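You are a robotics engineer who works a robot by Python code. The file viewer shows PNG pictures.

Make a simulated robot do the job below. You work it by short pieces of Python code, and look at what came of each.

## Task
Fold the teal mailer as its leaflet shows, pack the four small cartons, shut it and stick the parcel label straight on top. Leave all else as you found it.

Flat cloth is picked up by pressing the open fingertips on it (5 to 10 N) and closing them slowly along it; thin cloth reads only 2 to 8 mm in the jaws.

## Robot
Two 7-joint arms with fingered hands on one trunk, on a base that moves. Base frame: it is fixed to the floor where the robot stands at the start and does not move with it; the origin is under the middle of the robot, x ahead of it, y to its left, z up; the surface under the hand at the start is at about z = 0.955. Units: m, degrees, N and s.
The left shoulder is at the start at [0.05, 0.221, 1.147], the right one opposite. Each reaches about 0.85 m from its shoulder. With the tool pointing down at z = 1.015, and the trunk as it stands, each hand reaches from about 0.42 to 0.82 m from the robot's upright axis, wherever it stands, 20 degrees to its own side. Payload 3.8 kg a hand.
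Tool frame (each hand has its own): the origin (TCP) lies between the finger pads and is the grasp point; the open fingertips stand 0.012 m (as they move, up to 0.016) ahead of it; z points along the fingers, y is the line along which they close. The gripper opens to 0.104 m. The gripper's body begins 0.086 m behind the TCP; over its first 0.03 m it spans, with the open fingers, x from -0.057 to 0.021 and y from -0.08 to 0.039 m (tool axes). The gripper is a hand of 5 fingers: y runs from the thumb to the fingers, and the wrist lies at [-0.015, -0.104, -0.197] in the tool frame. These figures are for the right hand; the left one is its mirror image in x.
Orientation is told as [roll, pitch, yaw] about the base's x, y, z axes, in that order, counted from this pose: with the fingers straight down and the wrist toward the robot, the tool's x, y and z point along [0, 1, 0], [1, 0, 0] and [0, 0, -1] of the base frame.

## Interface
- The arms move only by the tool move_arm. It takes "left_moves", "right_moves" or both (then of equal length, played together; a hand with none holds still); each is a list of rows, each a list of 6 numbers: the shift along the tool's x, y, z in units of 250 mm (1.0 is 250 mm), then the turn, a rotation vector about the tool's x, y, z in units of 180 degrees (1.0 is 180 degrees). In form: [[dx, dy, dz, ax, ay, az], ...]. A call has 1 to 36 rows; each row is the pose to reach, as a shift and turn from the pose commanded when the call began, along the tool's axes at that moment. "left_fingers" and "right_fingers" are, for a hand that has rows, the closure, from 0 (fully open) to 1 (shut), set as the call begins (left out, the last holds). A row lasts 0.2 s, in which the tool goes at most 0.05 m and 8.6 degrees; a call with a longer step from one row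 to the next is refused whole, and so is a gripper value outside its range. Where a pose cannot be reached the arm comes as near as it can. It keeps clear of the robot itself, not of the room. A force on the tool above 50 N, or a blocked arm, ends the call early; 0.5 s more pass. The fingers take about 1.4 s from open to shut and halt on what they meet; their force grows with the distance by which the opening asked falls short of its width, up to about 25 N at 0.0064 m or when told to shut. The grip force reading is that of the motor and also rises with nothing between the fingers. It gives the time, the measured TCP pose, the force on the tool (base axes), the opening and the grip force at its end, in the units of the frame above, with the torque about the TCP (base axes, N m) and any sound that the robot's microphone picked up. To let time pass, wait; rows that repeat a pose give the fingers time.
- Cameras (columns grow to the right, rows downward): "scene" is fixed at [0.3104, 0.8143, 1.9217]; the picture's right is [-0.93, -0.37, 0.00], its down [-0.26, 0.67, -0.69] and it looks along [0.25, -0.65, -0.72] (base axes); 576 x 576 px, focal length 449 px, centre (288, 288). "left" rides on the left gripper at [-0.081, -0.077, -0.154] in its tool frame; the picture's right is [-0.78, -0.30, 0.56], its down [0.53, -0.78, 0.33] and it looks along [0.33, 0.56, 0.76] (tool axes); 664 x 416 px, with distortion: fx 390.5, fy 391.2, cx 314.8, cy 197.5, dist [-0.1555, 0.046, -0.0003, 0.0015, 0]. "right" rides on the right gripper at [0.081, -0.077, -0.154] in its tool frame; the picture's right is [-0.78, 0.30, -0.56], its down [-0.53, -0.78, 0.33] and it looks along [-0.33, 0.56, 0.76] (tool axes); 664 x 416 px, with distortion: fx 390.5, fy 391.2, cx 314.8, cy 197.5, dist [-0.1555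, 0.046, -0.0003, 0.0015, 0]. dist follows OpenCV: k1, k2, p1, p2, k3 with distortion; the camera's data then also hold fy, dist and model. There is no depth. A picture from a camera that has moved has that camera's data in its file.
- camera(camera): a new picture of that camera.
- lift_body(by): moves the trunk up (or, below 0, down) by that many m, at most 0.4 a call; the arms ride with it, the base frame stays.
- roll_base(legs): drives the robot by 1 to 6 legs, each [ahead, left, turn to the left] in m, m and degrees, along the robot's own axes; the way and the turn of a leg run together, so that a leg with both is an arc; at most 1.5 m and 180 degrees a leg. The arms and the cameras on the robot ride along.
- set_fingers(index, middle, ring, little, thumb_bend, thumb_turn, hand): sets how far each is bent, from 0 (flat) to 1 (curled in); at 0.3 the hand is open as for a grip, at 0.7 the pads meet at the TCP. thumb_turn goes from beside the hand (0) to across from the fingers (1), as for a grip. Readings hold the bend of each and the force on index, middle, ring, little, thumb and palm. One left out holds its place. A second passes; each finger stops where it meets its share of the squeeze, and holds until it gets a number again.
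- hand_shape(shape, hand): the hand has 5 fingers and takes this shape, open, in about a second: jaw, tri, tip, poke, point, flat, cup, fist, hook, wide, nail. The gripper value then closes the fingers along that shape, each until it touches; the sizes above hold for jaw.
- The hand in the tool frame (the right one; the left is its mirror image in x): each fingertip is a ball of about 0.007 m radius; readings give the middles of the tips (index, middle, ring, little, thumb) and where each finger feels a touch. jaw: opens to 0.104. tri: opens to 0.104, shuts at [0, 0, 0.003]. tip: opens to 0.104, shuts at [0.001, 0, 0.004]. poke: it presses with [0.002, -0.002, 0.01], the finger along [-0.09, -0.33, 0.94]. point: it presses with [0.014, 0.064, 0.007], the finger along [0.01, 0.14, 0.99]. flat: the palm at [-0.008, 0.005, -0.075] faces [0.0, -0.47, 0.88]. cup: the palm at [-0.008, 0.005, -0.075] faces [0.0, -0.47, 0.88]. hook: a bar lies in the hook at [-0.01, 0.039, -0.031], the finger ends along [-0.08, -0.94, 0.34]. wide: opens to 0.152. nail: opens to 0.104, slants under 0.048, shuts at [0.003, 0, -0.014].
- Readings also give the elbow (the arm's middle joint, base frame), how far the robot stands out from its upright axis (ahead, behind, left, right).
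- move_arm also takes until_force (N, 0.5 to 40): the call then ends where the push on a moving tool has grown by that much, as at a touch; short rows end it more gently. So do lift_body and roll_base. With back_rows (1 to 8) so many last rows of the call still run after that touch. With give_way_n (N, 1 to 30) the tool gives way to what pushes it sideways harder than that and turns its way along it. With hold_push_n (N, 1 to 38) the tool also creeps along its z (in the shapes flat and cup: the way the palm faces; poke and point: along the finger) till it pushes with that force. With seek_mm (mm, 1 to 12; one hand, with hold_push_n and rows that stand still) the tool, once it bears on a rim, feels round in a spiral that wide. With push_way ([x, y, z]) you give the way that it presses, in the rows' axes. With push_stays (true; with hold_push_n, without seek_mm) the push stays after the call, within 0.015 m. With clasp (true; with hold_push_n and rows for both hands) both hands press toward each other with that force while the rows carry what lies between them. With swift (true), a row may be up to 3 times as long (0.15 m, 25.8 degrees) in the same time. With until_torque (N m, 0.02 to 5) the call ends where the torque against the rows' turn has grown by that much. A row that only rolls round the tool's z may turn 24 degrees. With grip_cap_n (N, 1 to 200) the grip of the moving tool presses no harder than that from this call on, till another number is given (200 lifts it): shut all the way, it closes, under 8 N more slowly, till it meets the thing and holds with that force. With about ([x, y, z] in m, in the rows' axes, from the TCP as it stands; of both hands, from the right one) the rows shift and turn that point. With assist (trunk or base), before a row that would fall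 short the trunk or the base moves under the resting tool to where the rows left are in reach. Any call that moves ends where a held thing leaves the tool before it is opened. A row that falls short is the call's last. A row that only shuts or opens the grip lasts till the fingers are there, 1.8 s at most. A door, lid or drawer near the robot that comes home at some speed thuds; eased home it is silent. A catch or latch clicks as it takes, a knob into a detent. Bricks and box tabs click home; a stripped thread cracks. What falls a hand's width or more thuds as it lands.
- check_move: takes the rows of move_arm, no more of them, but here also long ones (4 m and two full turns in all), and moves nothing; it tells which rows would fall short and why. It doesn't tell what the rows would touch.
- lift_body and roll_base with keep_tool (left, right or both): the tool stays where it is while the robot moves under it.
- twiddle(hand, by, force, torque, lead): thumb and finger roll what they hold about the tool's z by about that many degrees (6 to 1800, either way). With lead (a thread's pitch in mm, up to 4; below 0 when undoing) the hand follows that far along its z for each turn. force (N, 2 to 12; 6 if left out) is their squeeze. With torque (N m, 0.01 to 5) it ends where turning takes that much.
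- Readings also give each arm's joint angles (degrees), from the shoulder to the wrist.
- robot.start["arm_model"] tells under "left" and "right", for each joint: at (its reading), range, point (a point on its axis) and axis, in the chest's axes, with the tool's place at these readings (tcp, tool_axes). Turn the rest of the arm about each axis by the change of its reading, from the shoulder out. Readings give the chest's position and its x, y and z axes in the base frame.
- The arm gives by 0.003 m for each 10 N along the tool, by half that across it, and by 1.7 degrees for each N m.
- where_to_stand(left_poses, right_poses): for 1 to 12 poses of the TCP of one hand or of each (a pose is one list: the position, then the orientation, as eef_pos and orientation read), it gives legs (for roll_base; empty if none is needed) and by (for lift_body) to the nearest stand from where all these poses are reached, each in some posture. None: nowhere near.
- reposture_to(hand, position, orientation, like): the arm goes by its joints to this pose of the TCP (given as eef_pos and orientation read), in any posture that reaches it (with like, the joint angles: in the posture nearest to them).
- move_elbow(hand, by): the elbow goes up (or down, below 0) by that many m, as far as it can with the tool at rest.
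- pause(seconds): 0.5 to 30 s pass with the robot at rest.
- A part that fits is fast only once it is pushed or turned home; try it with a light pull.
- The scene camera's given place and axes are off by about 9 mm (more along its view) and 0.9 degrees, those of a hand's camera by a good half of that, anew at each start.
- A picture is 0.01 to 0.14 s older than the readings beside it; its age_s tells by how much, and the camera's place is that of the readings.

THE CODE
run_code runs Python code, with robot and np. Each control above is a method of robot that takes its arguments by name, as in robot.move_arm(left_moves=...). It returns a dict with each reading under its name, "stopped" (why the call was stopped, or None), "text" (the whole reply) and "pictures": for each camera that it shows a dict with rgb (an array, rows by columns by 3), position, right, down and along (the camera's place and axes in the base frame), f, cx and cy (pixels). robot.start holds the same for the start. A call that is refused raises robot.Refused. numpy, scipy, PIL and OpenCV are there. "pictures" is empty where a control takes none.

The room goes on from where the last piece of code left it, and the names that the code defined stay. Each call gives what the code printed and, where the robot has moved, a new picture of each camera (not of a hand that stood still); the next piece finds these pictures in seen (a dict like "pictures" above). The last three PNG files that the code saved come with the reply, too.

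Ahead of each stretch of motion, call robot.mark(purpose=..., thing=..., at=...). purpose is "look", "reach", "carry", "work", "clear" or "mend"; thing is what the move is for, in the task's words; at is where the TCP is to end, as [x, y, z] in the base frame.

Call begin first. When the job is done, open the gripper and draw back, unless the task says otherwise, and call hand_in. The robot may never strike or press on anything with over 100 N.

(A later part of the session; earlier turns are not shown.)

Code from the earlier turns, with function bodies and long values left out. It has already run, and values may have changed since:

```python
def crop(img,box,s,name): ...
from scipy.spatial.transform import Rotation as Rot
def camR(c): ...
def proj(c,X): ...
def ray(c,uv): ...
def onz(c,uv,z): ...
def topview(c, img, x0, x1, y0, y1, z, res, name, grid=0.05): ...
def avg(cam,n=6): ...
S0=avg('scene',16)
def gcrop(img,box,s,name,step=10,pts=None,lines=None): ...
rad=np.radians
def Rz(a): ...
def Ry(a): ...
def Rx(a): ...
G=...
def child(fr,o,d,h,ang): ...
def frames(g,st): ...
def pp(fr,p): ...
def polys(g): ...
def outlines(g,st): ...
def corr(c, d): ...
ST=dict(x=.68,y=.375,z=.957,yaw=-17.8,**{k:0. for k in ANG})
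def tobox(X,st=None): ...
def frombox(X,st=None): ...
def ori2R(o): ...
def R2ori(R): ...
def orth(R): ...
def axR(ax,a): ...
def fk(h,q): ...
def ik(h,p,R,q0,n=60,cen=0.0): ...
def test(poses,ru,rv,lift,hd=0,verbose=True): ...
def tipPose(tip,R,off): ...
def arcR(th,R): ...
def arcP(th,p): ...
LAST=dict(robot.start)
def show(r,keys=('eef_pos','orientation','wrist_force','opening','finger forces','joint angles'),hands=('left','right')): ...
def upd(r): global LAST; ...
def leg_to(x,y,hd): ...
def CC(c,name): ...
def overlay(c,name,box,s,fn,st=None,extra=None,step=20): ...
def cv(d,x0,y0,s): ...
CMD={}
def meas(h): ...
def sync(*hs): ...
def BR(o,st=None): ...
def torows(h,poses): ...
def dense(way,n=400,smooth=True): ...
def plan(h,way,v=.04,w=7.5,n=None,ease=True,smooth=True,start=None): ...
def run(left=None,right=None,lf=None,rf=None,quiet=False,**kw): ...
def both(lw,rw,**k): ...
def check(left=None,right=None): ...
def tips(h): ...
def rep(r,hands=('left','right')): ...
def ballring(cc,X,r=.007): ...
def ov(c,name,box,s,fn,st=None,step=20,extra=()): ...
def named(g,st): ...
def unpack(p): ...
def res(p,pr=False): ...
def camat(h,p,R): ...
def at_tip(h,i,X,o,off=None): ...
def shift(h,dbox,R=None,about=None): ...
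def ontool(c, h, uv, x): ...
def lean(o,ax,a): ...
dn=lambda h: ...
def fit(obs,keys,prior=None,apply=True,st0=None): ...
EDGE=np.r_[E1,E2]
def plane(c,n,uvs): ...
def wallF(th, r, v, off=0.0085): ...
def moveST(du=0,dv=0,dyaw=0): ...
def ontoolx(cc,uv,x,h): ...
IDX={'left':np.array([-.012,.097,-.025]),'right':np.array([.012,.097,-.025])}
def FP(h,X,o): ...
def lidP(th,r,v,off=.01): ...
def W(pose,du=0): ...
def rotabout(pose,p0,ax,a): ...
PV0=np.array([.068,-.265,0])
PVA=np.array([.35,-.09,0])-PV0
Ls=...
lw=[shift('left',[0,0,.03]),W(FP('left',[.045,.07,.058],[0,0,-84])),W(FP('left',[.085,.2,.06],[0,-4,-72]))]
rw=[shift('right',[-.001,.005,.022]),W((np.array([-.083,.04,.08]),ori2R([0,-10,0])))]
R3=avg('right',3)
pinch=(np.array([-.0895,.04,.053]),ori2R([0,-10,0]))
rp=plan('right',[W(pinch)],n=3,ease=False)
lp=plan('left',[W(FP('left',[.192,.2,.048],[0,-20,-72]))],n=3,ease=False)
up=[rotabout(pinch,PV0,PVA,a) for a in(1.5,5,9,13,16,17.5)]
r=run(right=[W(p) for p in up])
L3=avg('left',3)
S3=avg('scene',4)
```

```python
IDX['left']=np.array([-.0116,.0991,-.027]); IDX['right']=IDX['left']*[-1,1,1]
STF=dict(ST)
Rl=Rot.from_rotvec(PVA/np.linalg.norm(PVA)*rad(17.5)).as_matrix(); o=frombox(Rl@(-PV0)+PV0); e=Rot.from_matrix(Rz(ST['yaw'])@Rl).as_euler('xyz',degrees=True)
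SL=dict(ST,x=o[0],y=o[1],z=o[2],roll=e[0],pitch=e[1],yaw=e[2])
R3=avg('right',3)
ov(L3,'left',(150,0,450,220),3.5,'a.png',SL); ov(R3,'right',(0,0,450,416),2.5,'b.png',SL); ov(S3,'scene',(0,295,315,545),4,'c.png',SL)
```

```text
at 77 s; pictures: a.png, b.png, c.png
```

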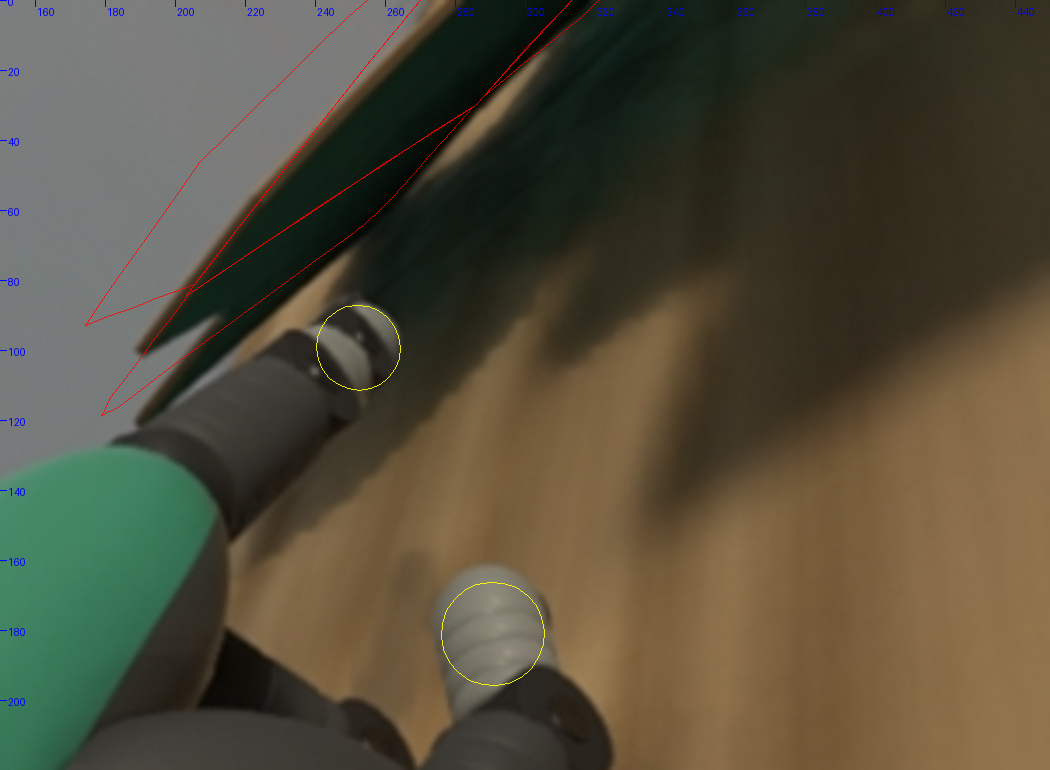

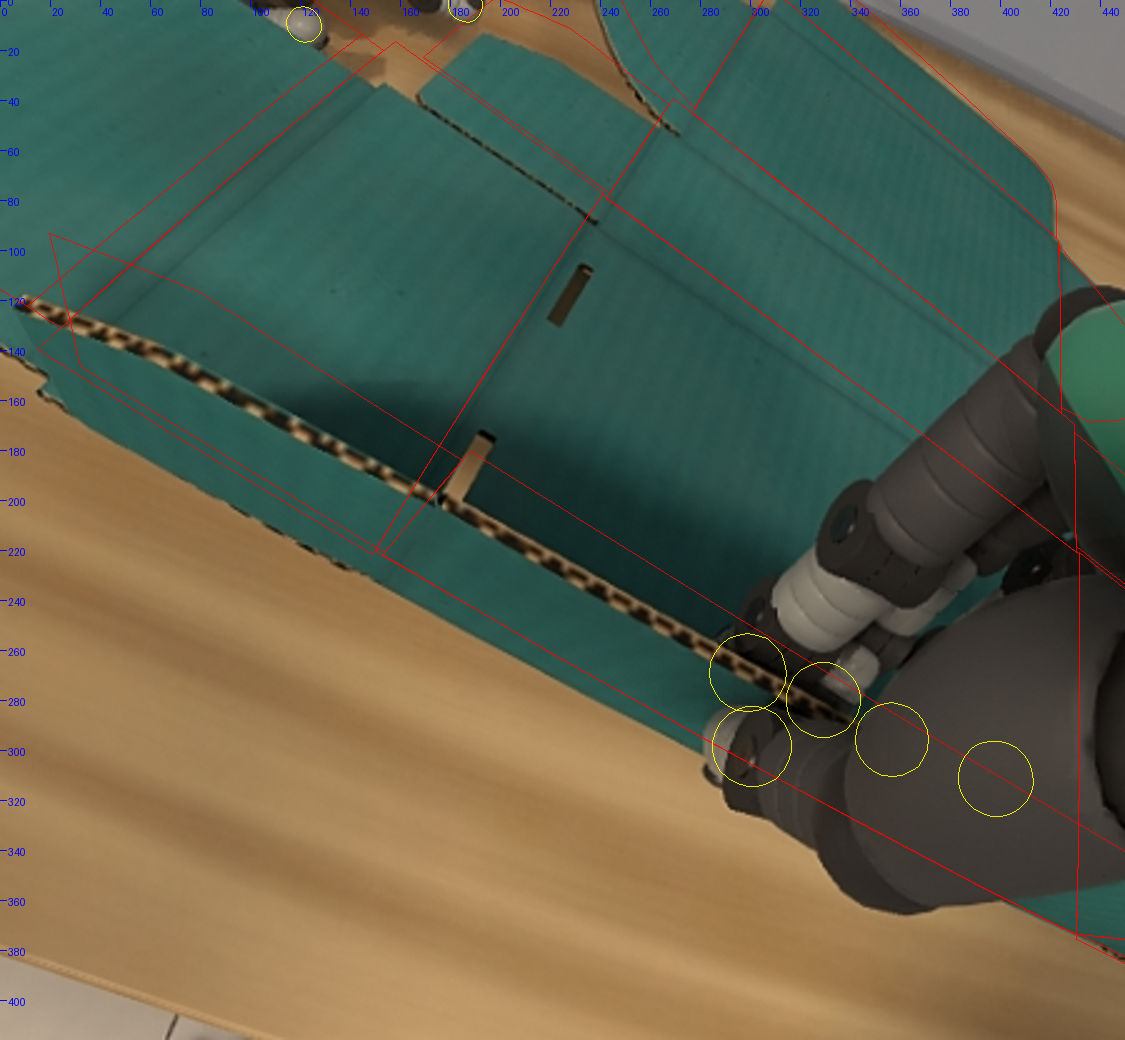

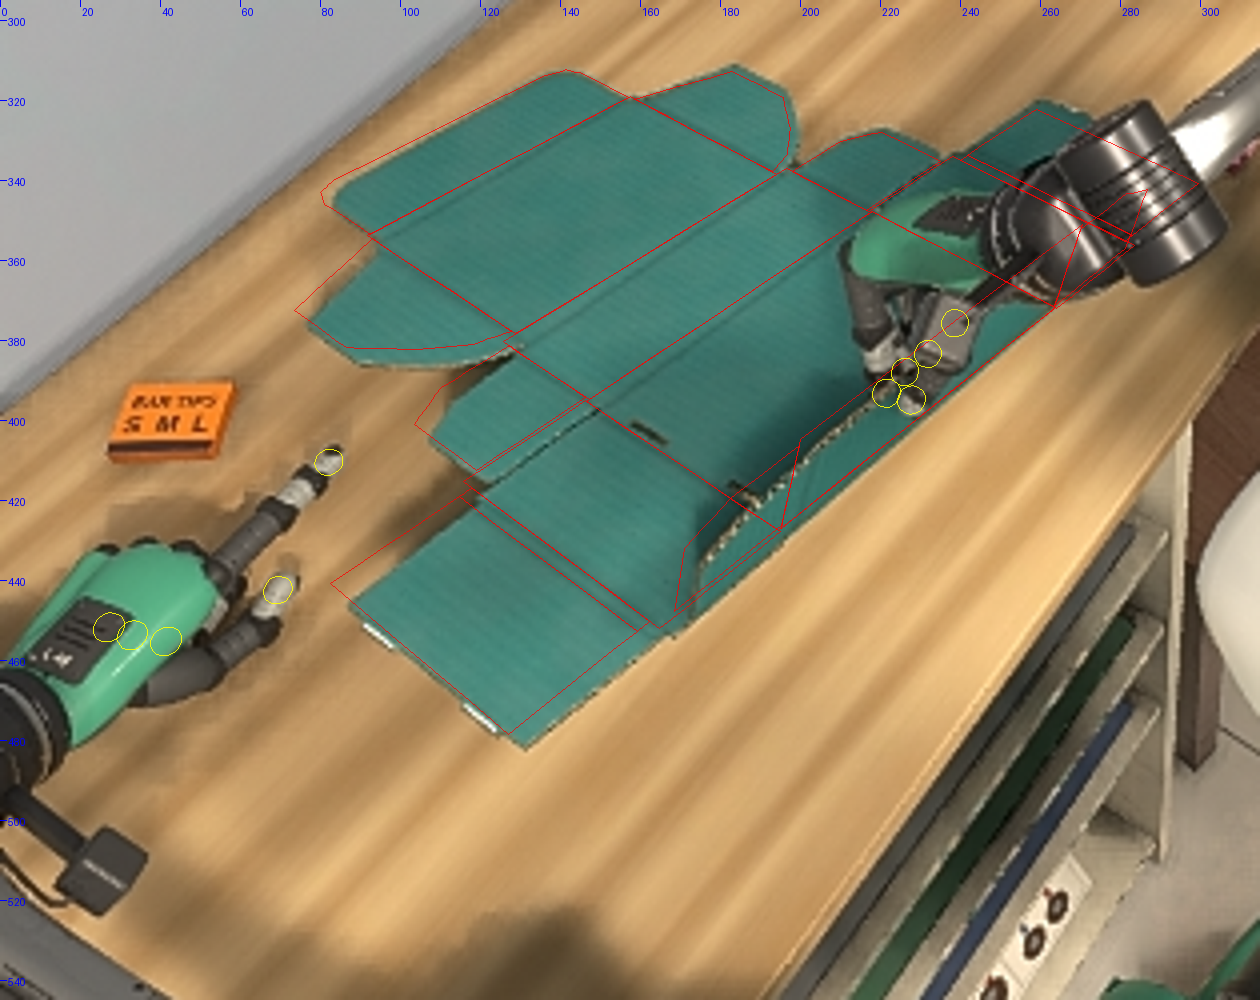

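```python
def tri(*obs):
    A=np.zeros((3,3)); b=np.zeros(3); rs=[]
    for n,c,uv in obs:
        cc=CC(c,n); d=ray(cc,uv)[0]; M=np.eye(3)-np.outer(d,d); A+=M; b+=M@cc['position']; rs.append((M,cc['position']))
    X=np.linalg.solve(A,b); return X,max(np.linalg.norm(M@(X-p)) for M,p in rs)
for n,a,b in(('d1L',(188.9,100.3),(76.8,376.8)),('d2L',(222.3,56.3),(89.3,385.8)),('lid1L',(213,90),(94,357.5))):
    X,e=tri(('left',L3,a),('scene',S3,b)); print(n,tobox(X).round(4),round(e,4))
X,e=tri(('right',R3,(485/2.5,33/2.5)),('scene',S3,(427/4,295+440/4))); print('e1BL',tobox(X).round(4),e)
```

```text
d1L [0.264  0.1556 0.0676] 0.0007
d2L [0.2151 0.1542 0.0756] 0.0004
lid1L [0.2924 0.0935 0.0481] 0.0003
e1BL [0.1339 0.1637 0.0911] 0.0002927885447018008
at 77 s; pictures: none, as the robot has not moved
```

```python
lw=[W(FP('left',[.2,.172,.046],[0,-15,-72])),W(FP('left',[.211,.128,.045],[0,-15,-72]))]
lp=plan('left',lw,v=.03); t=check(left=lp)
assert 'every row' in t
down=[W(rotabout(pinch,PV0,PVA,a)) for a in(16,13,9,5,2,0.3)]
robot.mark(purpose='reach',thing='teal mailer: finger under the lid',at=[float(v) for v in lw[-1][0]])
r=run(left=lp)
robot.mark(purpose='carry',thing='teal mailer: set it down',at=[float(v) for v in down[-1][0]])
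r=run(right=down); print(r['left_finger forces'],r['left_wrist_force'])
```

```text
check: every row is in reach
left fingertips at the last pose, as now bent (base frame): [[0.894, 0.456, 1.004], [0.911, 0.568, 1.006], [0.926, 0.573, 1.011], [0.938, 0.574, 1.015], [0.885, 0.522, 0.987]]
t 78.4 stopped: None ['right_touch: [[0.0061, -0.0021, 0.0056], [-0.0111, -0.0023, 0.0026], [-0.0285, -0.002, 0.0016], -, [0.0, -0.0051, 0.0023]]', "left joints allow a turn about the tool's z of: [10.0, -170.0]"]
  left box [ 0.1928  0.2163 -0.0045] ori [  0.1 -14.8 -72.2] err [-1.8  0.4  2.2] F [ 0.1 -0.3  0.2] ff [0.1, 0.1, 0.0, 0.0, 0.1, 0.0] open 0.0528 q [77.6, 26.6, -32.7, 38.0, 89.8, -84.0, -71.3]
     idx [0.209  0.1281 0.0469] mid [0.1954 0.2402 0.0487] thumb [0.1828 0.1894 0.0293]
t 80.0 stopped: None ['left_touch: [[-0.0128, 0.085, -0.0546], -, -, -, -]', 'right_touch: [[0.006, -0.0007, 0.0049], [-0.0112, -0.001, 0.0025], [-0.0274, -0.0045, 0.0015], -, [-0.0008, -0.0057, 0.0012]]', "right joints allow a turn about the tool's z of: [300.0, -70.0]"]
  right box [-0.0897  0.0414  0.0553] ori [ 0.2 -9.9 -0.2] err [-0.3  1.6  0.5] F [ 0.2 -0.1  1. ] ff [10.2, 1.7, 0.9, 0.1, 12.4, 0.0] open 0.0 q [107.3, 21.0, -88.5, 128.5, -125.7, 100.1, -77.7]
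     idx [-0.0852  0.0477  0.0517] mid [-0.0864  0.0304  0.0539] thumb [-0.0995  0.0414  0.0506]
[0.6, 0.0, 0.0, 0.0, 0.0, 0.0] [0.0, -0.2, 0.1]
at 80 s; pictures: scene, right, left
```

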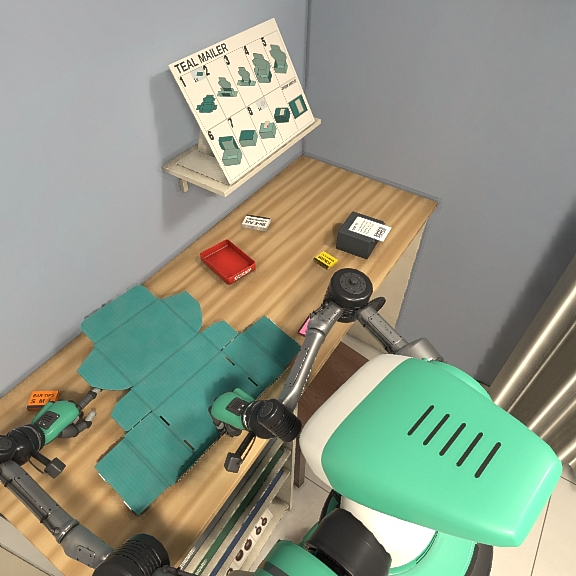

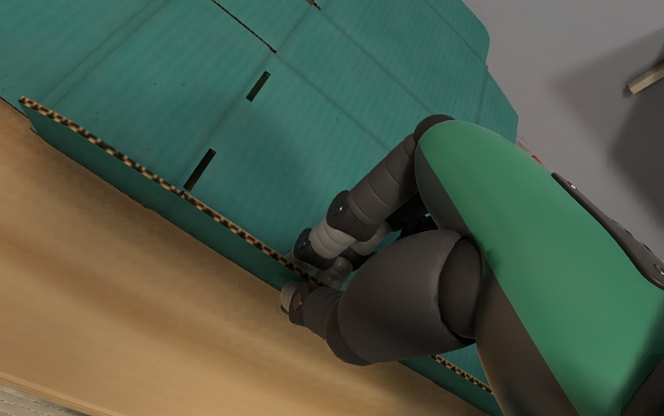

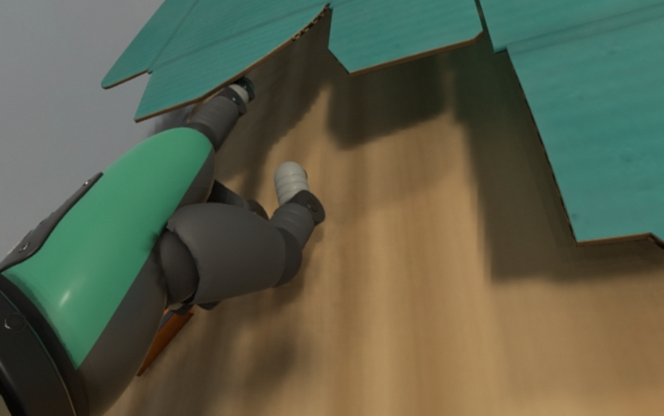

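```python
print('orange',tobox(onz(CC(S0,'scene'),[(33.5,390.5),(59,390.5),(54.5,405),(27.5,405)],.975)).round(3))
way=[W((np.array([-.087,.04,.052]),ori2R([0,-8,0]))),W((np.array([-.082,.04,.045]),ori2R([0,-4,0]))),W((np.array([-.079,.04,.034]),ori2R([0,0,0]))),W((np.array([-.078,.04,.022]),ori2R([0,2,0]))),W((np.array([-.078,.04,.013]),ori2R([0,2,0]))),W((np.array([-.078,.04,.009]),ori2R([0,2,0])))]
robot.mark(purpose='work',thing='teal mailer: hold its floor down',at=[float(v) for v in way[-1][0]])
r=run(right=[CMD['right']]*1+[way[0]]*2+way[1:],rf=0.0,grip_cap_n=200)
r=run(right=[CMD['right']]*3,hold_push_n=16,push_way=dn('right'),push_stays=True); print(r['left_finger forces'],r['left_wrist_force'],tobox(tips('left'))[0])
L3=avg('left',3); S3=avg('scene',4); R3=avg('right',3); ST['B']=25
ov(L3,'left',(80,0,664,330),2,'a.png'); ov(R3,'right',(0,0,550,416),2,'b.png'); ov(S3,'scene',(0,265,315,545),4,'c.png')
```

```text
orange [[0.352 0.231 0.018]
 [0.304 0.194 0.018]
 [0.279 0.223 0.018]
 [0.329 0.261 0.018]]
t 86.9 stopped: None ['right_touch: [-, [-0.0084, 0.0605, 0.0111], -, -, -]', "right joints allow a turn about the tool's z of: [310.0, -70.0]"]
  right box [-0.0822  0.0418  0.0131] ori [-0.1  1.1 -0.2] err [-4.2  1.8  4.1] F [-0.7 -0.2  7.6] ff [0.0, 7.3, 0.0, 0.0, 0.0, 0.0] open 0.094 q [102.3, 21.8, -89.5, 121.5, -121.0, 94.4, -83.3]
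     idx [-0.023   0.0477  0.0101] mid [-0.0231  0.0313  0.0085] thumb [-0.1417  0.0416  0.0131]
t 87.8 stopped: None ['left_mean force: [0.12, 0.25, -0.46]', 'right_mean force: [-2.64, -0.23, 11.68]', 'right_still pressing with: 16', 'right_touch: [-, [-0.0099, 0.0613, 0.012], -, -, -]', "right joints allow a turn about the tool's z of: [310.0, -70.0]"]
  right box [-0.0806  0.0413  0.0119] ori [-0.1  0.2 -0.2] err [0. 0. 0.] F [-3.3 -0.6 13. ] ff [0.0, 13.8, 0.0, 0.1, 0.0, 0.0] open 0.0942 q [102.4, 21.7, -90.0, 121.9, -122.1, 94.5, -82.6]
     idx [-0.0214  0.0472  0.0098] mid [-0.0213  0.0311  0.0073] thumb [-0.1401  0.0411  0.0109]
[0.1, 0.0, 0.0, 0.0, 0.1, 0.0] [0.2, 0.6, -0.1] [0.20764208 0.1294556  0.04528936]
at 89 s; pictures: scene, right, left, a.png, b.png, c.png
```

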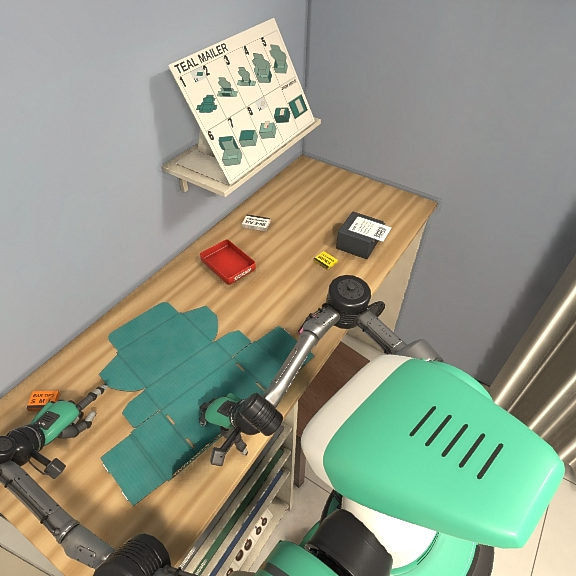

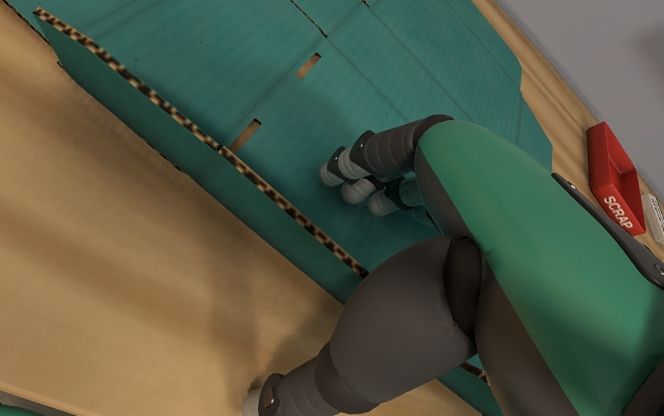

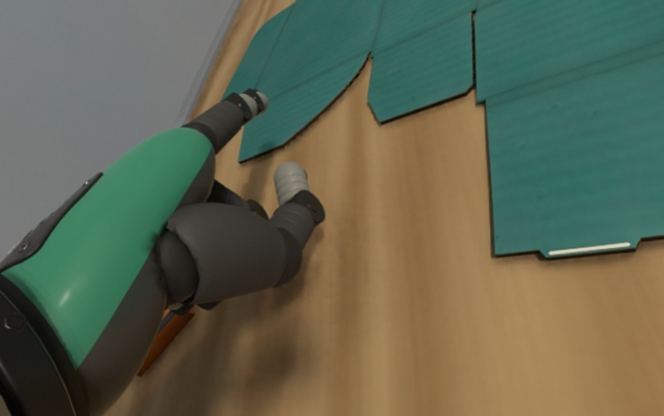

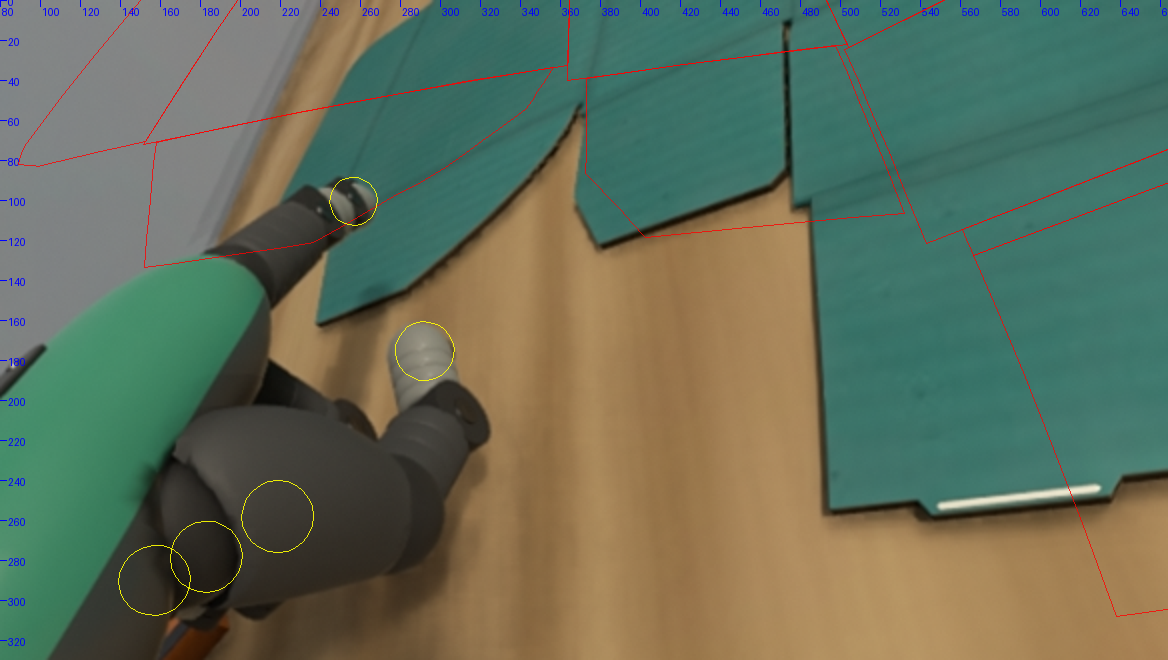

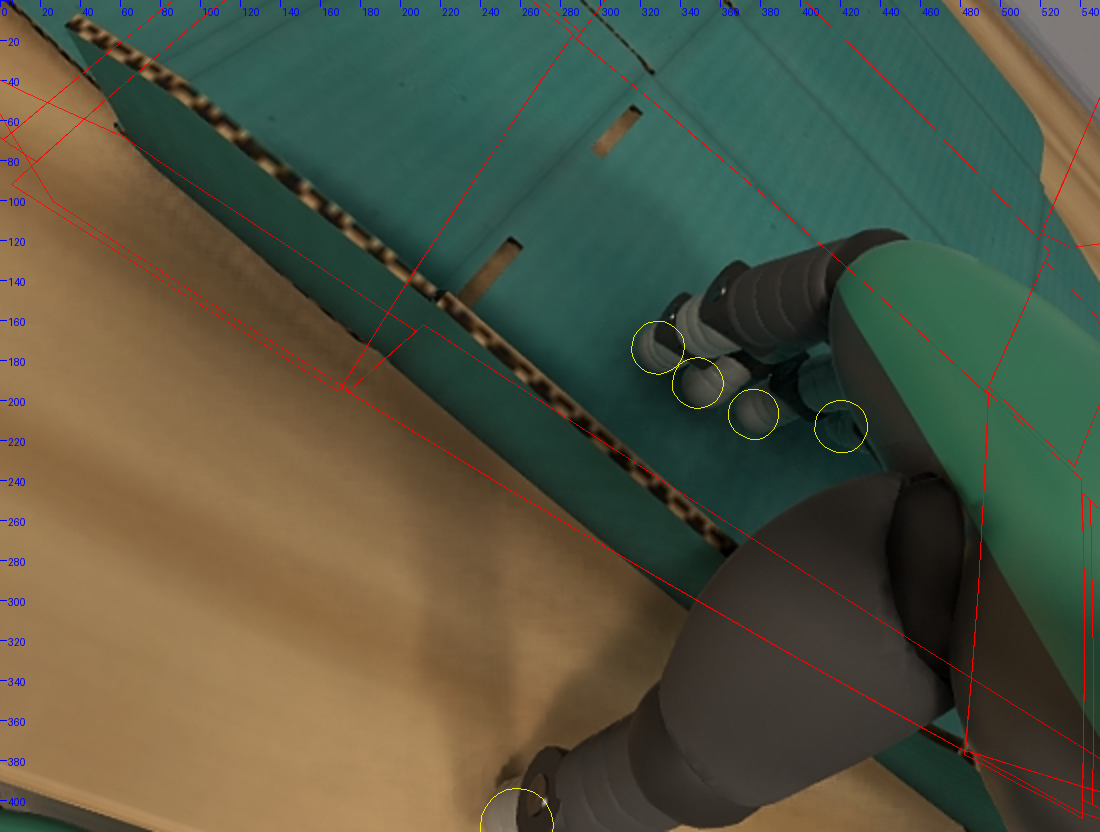

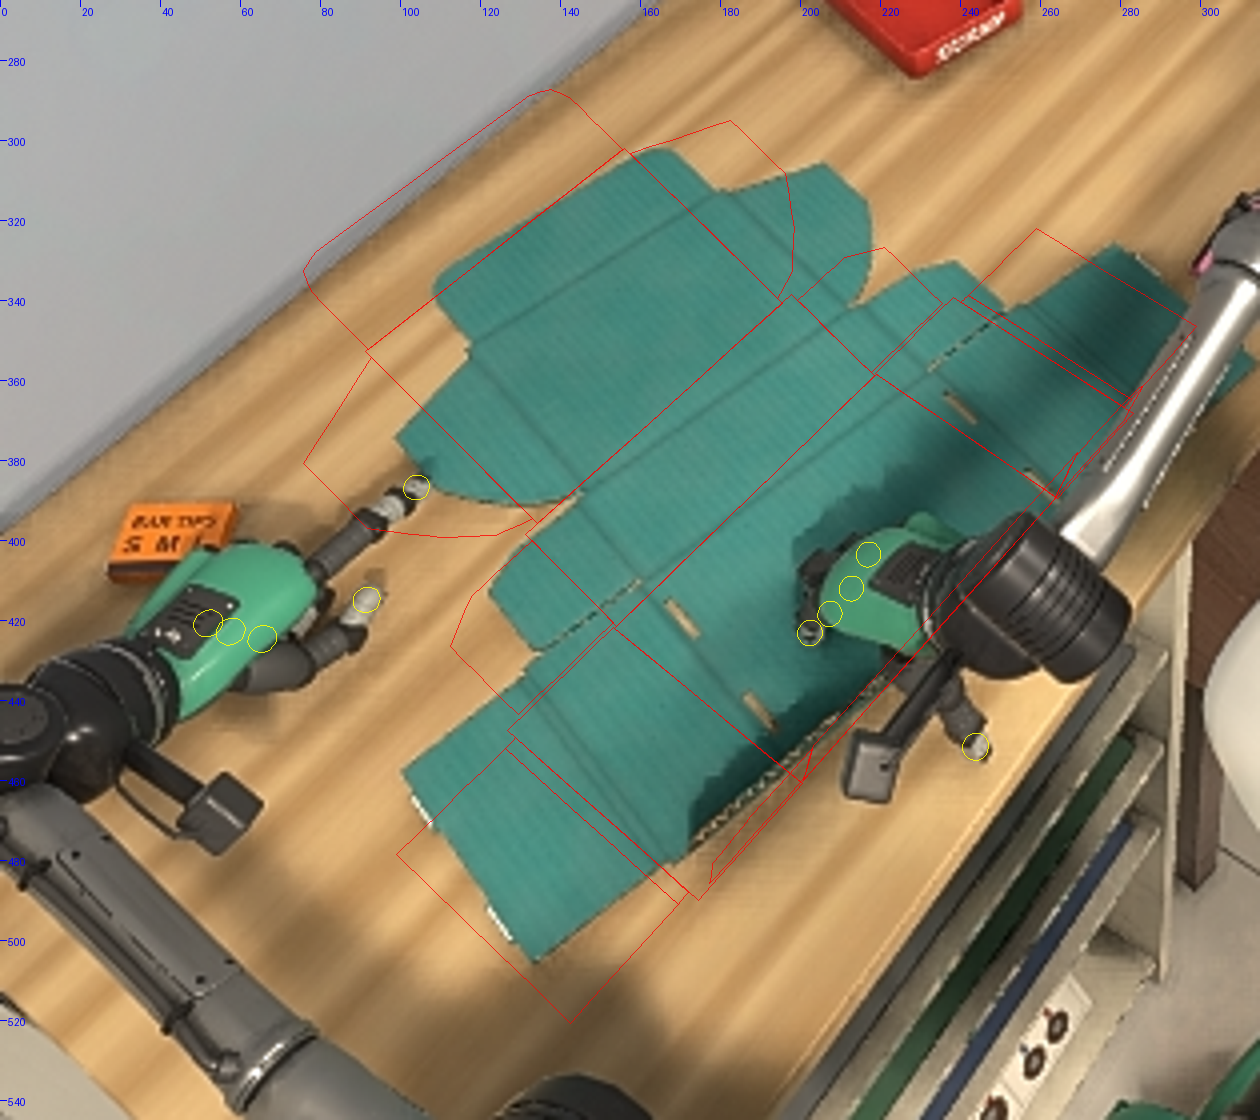

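```python
ST['B']=0; STOLD=dict(ST)
fit([('left',L3,cv(dict(innBL=(829,511),d1L=(319,323),d2L=(408,288),e1BL=(601,246),outBL=(793,206)),80,0,2)),('right',R3,cv(dict(slotBL=(618,132),topFL=(445,292)),0,0,2)),
 ('scene',S3,cv(dict(innBL=(401,772),innFL=(535,963),d1L=(395,438),d1R=(825,162),innBR=(1115,243),slotBL=(682,619),slotBR=(960,407),e1BR=(956,260)),0,265,4))],['x','y','yaw','F'])
print(tobox([ST['x'],ST['y'],ST['z']],STOLD).round(3), tobox(EDGE).round(3))
print('pink',tobox(onz(CC(S0,'scene'),[(311.5,313),(321.5,316.5),(309.5,335),(298.5,331.5)],.975)).round(3))
```

```text
fit rms 0.75 {'x': '0.6489+-0.0004', 'y': '0.3758+-0.0004', 'yaw': '-24.6+-0.1', 'F': '70.3+-0.5'}
[-0.006 -0.014  0.   ] [[-0.166  0.045 -0.002]
 [-0.153 -0.014 -0.002]
 [-0.146 -0.03  -0.002]
 [-0.168  0.053 -0.002]]
pink [[ 0.028 -0.353  0.018]
 [ 0.    -0.364  0.018]
 [-0.022 -0.295  0.018]
 [ 0.007 -0.282  0.018]]
at 89 s; pictures: none, as the robot has not moved
```

```python
sync()
def Ws(pose,st): return (frombox(pose[0],st),Rz(st['yaw'])@pose[1])
STT=dict(STOLD,yaw=-16.5,F=ST['F'],B=0)
pinch=(np.array([-.0935,.04,.052]),ori2R([0,-12,0]))
lp=plan('left',[Ws(FP('left',[.197,.2,.048],[0,-15,-72]),STT)],n=4,ease=False)
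rp=[shift('right',[0,0,.012])]; rp+=plan('right',[W(pinch)],n=3,ease=False,start=rp[0])
robot.mark(purpose='mend',thing='teal mailer: pinch the front wall again',at=[float(v) for v in rp[-1][0]])
r=run(lp,rp,rf=.35)
r=run(right=[CMD['right']],rf=1,grip_cap_n=14)
ups=[]
for a,f in((1.5,0),(5,.1),(9,.4),(13,.7),(16.5,.92),(18.5,1)):
    st=dict(ST); st.update({k:ST[k]+f*(STT[k]-ST[k]) for k in('x','y','yaw')})
    p,R=rotabout(pinch,PV0,PVA,a); ups.append(Ws((p,R@Rx(-6*a/18.5)),st))
print(R2ori(Rz(-STT['yaw'])@ups[-1][1]))
```

```text
t 90.2 stopped: None ["left joints allow a turn about the tool's z of: [0.0, 0.0]", "right joints allow a turn about the tool's z of: [290.0, -80.0]"]
  left box [ 0.1429  0.3261 -0.0051] ori [  0.1 -15.1 -64. ] err [ 0.9  0.4 -1.4] F [ 1.2 -0.2  0.3] ff [0.1, 0.0, 0.0, 0.0, 0.1, 0.1] open 0.0505 q [87.3, 25.8, -33.5, 15.5, 89.7, -90.0, -86.8]
     idx [0.171  0.2432 0.0439] mid [0.142  0.3503 0.048 ] thumb [0.1368 0.2981 0.0288]
  right box [-0.0937  0.0398  0.0467] ori [ -0.1 -10.5   0.1] err [-0.2 -0.2 -5.3] F [0.7 0.2 0.4] ff [0.0, 0.1, 0.0, 0.0, 0.1, 0.0] open 0.0697 q [111.9, 15.9, -93.7, 125.7, -121.9, 103.4, -66.2]
     idx [-0.0525  0.0459  0.0502] mid [-0.0524  0.0289  0.0497] thumb [-0.1333  0.0397  0.0358]
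t 93.3 stopped: None ['left_mean force: [0.06, 0.09, 0.06]', 'right_mean force: [0.11, -0.05, 0.16]', 'right_touch: [[0.0058, -0.0022, 0.0052], [-0.0105, -0.0022, 0.0042], [-0.0278, -0.003, 0.0023], -, [-0.0007, -0.0063, 0.0018]]', "right joints allow a turn about the tool's z of: [290.0, -80.0]"]
  right box [-0.0934  0.04    0.0464] ori [ -0.  -10.5   0.3] err [ 0.1  0.  -5.6] F [ 0.5 -0.4  0.9] ff [6.6, 3.4, 2.8, 0.1, 12.5, 0.1] open 0.0001 q [111.9, 15.9, -93.7, 125.7, -121.9, 103.2, -66.4]
     idx [-0.0895  0.0459  0.0437] mid [-0.0898  0.0283  0.0438] thumb [-0.1032  0.0402  0.0413]
[15.7869127  -7.69652093 -3.54610911]
at 93 s; pictures: scene, right, left
```

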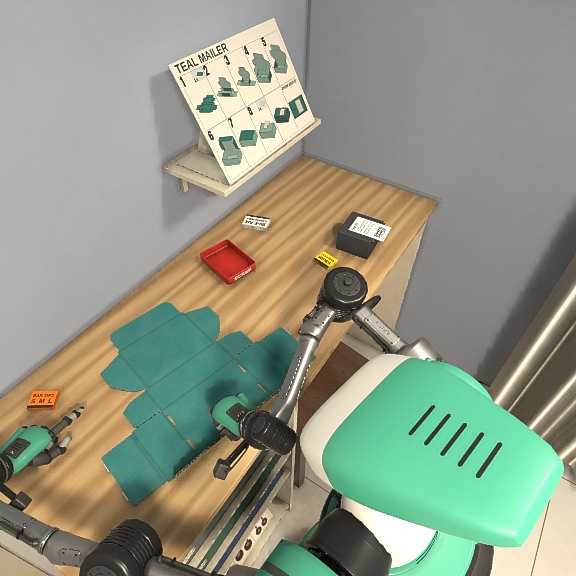

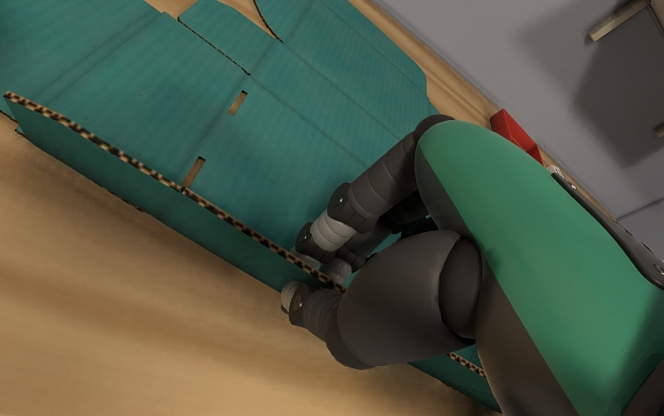

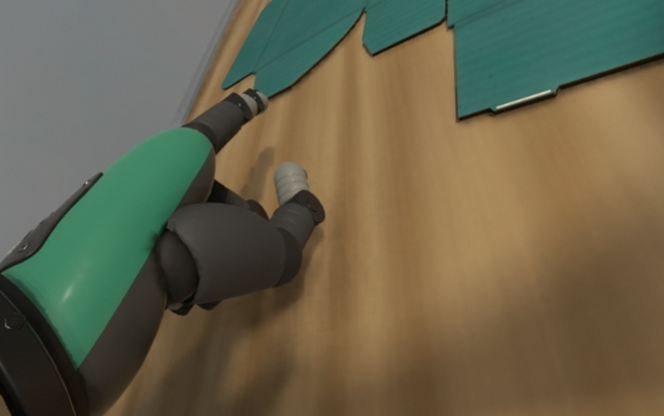

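```python
robot.mark(purpose='mend',thing='teal mailer: lift it to get a finger under the lid',at=[float(v) for v in ups[-1][0]])
r=run(right=ups)
ST.update(STT)
L3=avg('left',3); S3=avg('scene',4)
gcrop(L3['rgb'],(150,0,450,220),3.5,'a.png'); gcrop(S3['rgb'],(0,295,315,545),4,'c.png')
```

```text
t 95.0 stopped: None ['right_touch: [[0.0068, -0.0008, 0.0055], [-0.0105, -0.0032, 0.0034], [-0.0271, -0.0056, -0.0005], -, [0.0005, -0.0056, 0.0018]]', "right joints allow a turn about the tool's z of: [300.0, -70.0]"]
  right box [-0.0675  0.0164  0.149 ] ori [15.6 -5.9  4.8] err [ 5.   1.2 -9.5] F [-0.4  0.5 -0.2] ff [8.5, 2.8, 0.7, 0.1, 12.0, 0.0] open 0.0001 q [116.3, 36.6, -80.4, 128.4, -110.0, 87.3, -79.9]
     idx [-0.0642  0.0248  0.1478] mid [-0.0635  0.0073  0.1433] thumb [-0.0767  0.0171  0.1464]
at 95 s; pictures: scene, right, a.png, c.png
```

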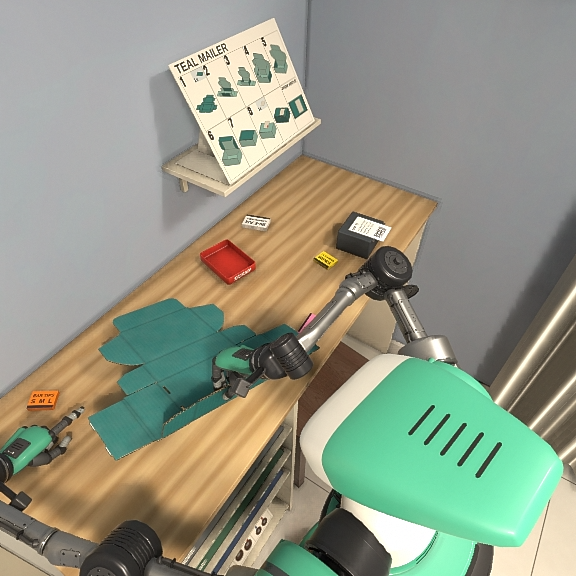

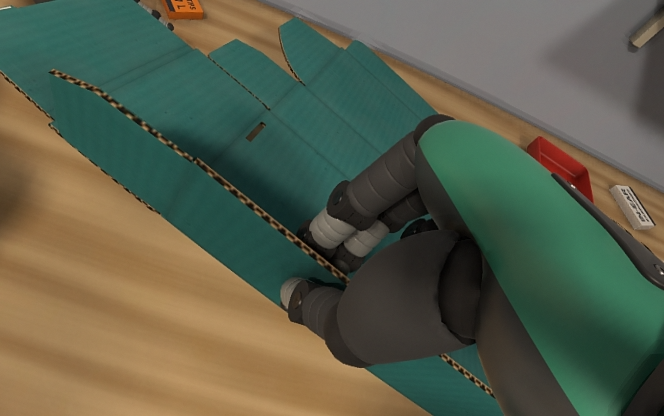

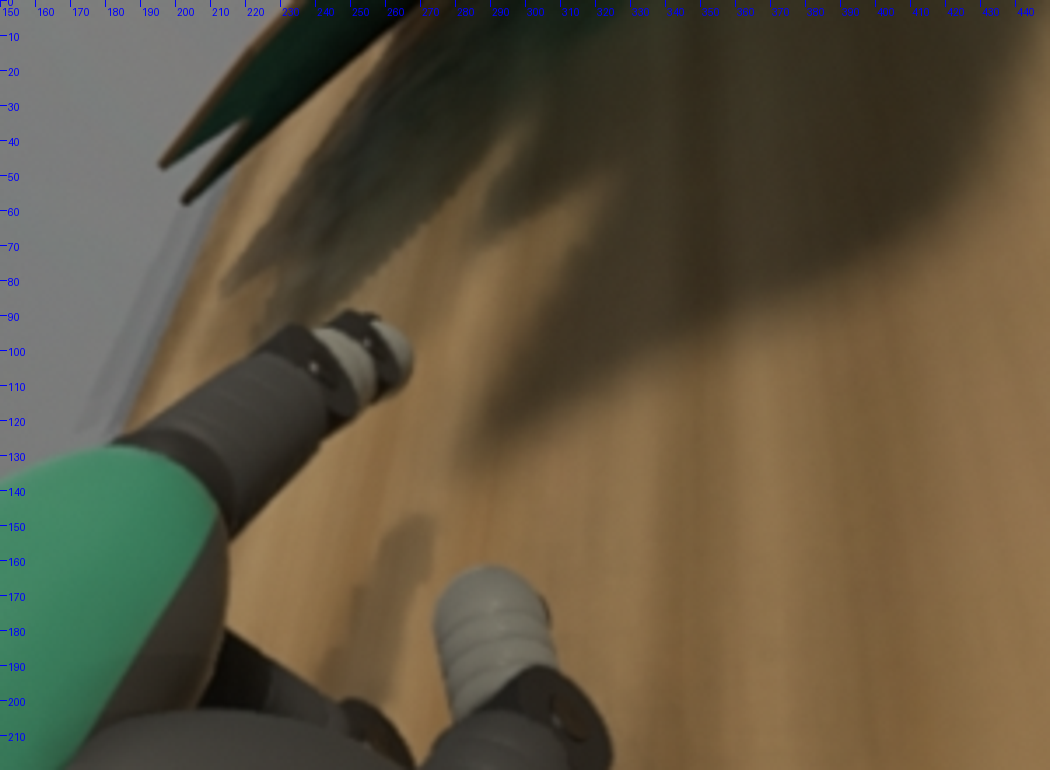

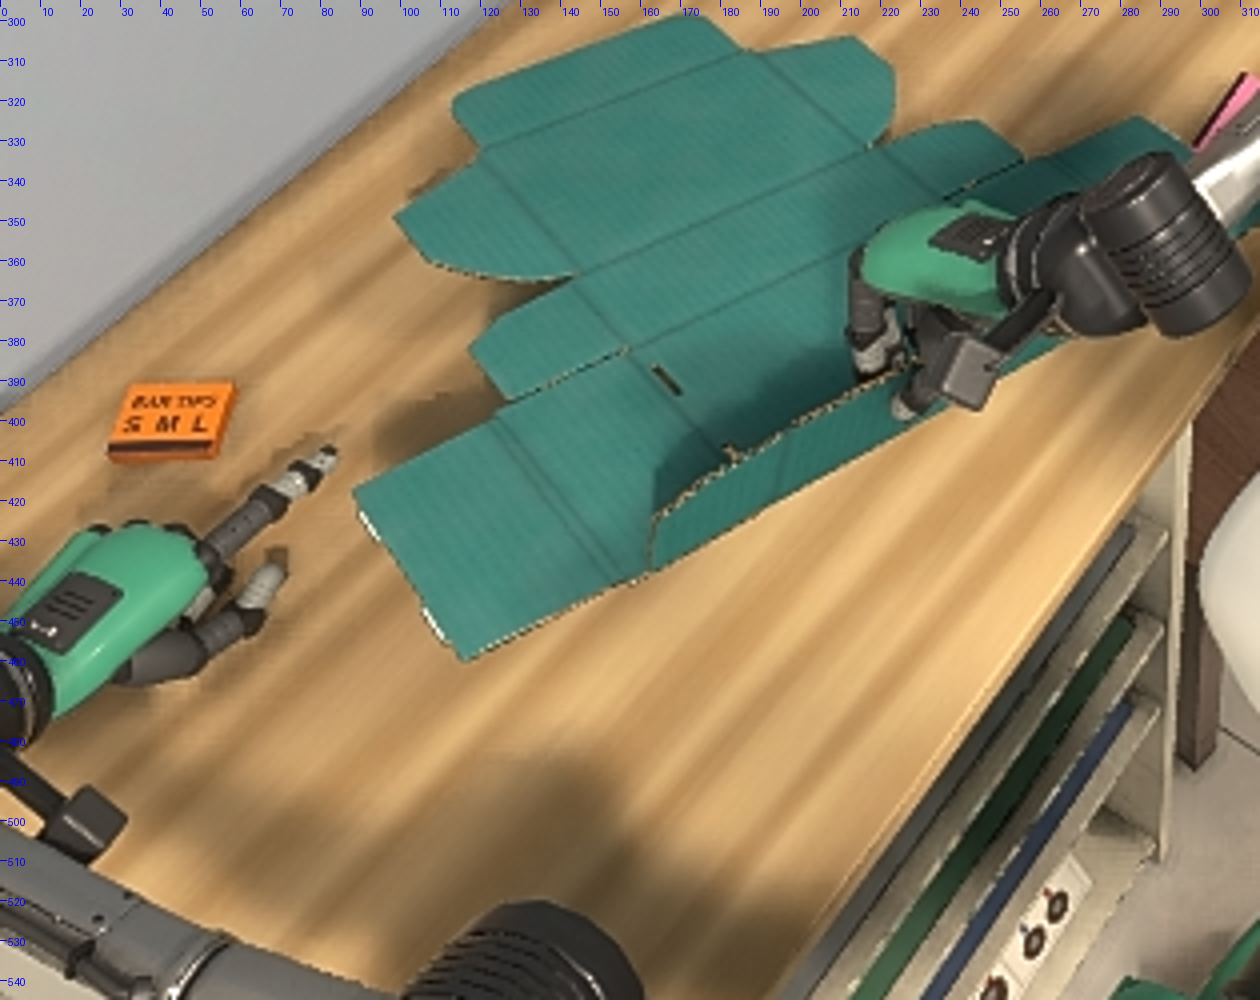

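```python
R3=avg('right',3)
obs=[('scene',S3,cv(dict(d1L=(393,217),d2L=(425,259),e1BL=(469,348),innBL=(353,492),innFL=(463,660),slotBL=(667,380),d1R=(853,36),innBR=(1138,115),e1BR=(978,120),lid0L=(580,277)),0,295,4)),
('left',L3,cv(dict(d1L=(159,165)),150,0,3.5)),('right',R3,dict(slotBL=(257,131),e1BL=(237,39),topFL=(197,157),e1FL=(51,70)))]
SL=fit(obs,['x','y','z','yaw','pitch','roll','F','B','lid'],apply=False,st0=dict(ST,z=1.03,roll=15,pitch=8,yaw=-24))
N=named(G,SL)
for k in('d1L','d2L','lid0L','lid1L','e1BL','innBL','innFL','innBR','innFR','baseFL','baseFR','baseBR'): print(k,tobox(N[k]).round(3))
```

```text
fit rms 0.66 {'x': '0.6484+-0.0007', 'y': '0.3586+-0.0006', 'z': '1.0365+-0.0010', 'yaw': '-25.9+-0.2', 'pitch': '12.2+-0.7', 'roll': '12.1+-0.2', 'F': '69.5+-1.7', 'B': '1.9+-1.8', 'lid': '1.7+-1.9'}
d1L [0.288 0.083 0.067]
d2L [0.237 0.092 0.075]
lid0L [0.163 0.04  0.071]
lid1L [0.303 0.015 0.049]
e1BL [0.161 0.117 0.09 ]
innBL [0.118 0.212 0.119]
innFL [-0.013  0.234  0.148]
innBR [ 0.011 -0.296  0.011]
innFR [-0.121 -0.274  0.039]
baseFL [-0.051  0.086  0.117]
baseFR [-0.095 -0.125  0.072]
baseBR [ 0.048 -0.148  0.041]
at 95 s; pictures: none, as the robot has not moved
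```

```python
p0,R0=CMD['right']
rp=[(p0+Rz(ST['yaw'])@np.array([0,.012*f,0]),Rz(14*f)@R0) for f in(.2,.5,.8,1)]
robot.mark(purpose='mend',thing='teal mailer: turn it square',at=[float(v) for v in rp[-1][0]])
r=run(right=rp)
L3=avg('left',3); S3=avg('scene',4); R3=avg('right',3)
gcrop(L3['rgb'],(150,0,450,220),3.5,'a.png'); gcrop(S3['rgb'],(0,295,315,545),4,'c.png')
```

```text
t 96.1 stopped: None ['right_touch: [[0.0069, -0.0003, 0.0043], [-0.0092, -0.0034, 0.0038], [-0.027, -0.0055, 0.0], -, [-0.0002, -0.0048, 0.0019]]', "right joints allow a turn about the tool's z of: [320.0, -50.0]"]
  right box [-0.0709  0.0214  0.1479] ori [16.1 -6.1 10.4] err [  4.5  -1.5 -10.6] F [ 0.8 -0.4 -0.6] ff [9.0, 2.6, 0.9, 0.0, 12.7, 0.0] open 0.0001 q [112.8, 40.1, -78.4, 127.7, -108.1, 77.0, -94.5]
     idx [-0.0684  0.03    0.1468] mid [-0.0661  0.0125  0.1429] thumb [-0.0801  0.0211  0.1453]
at 96 s; pictures: scene, right, a.png, c.png
```

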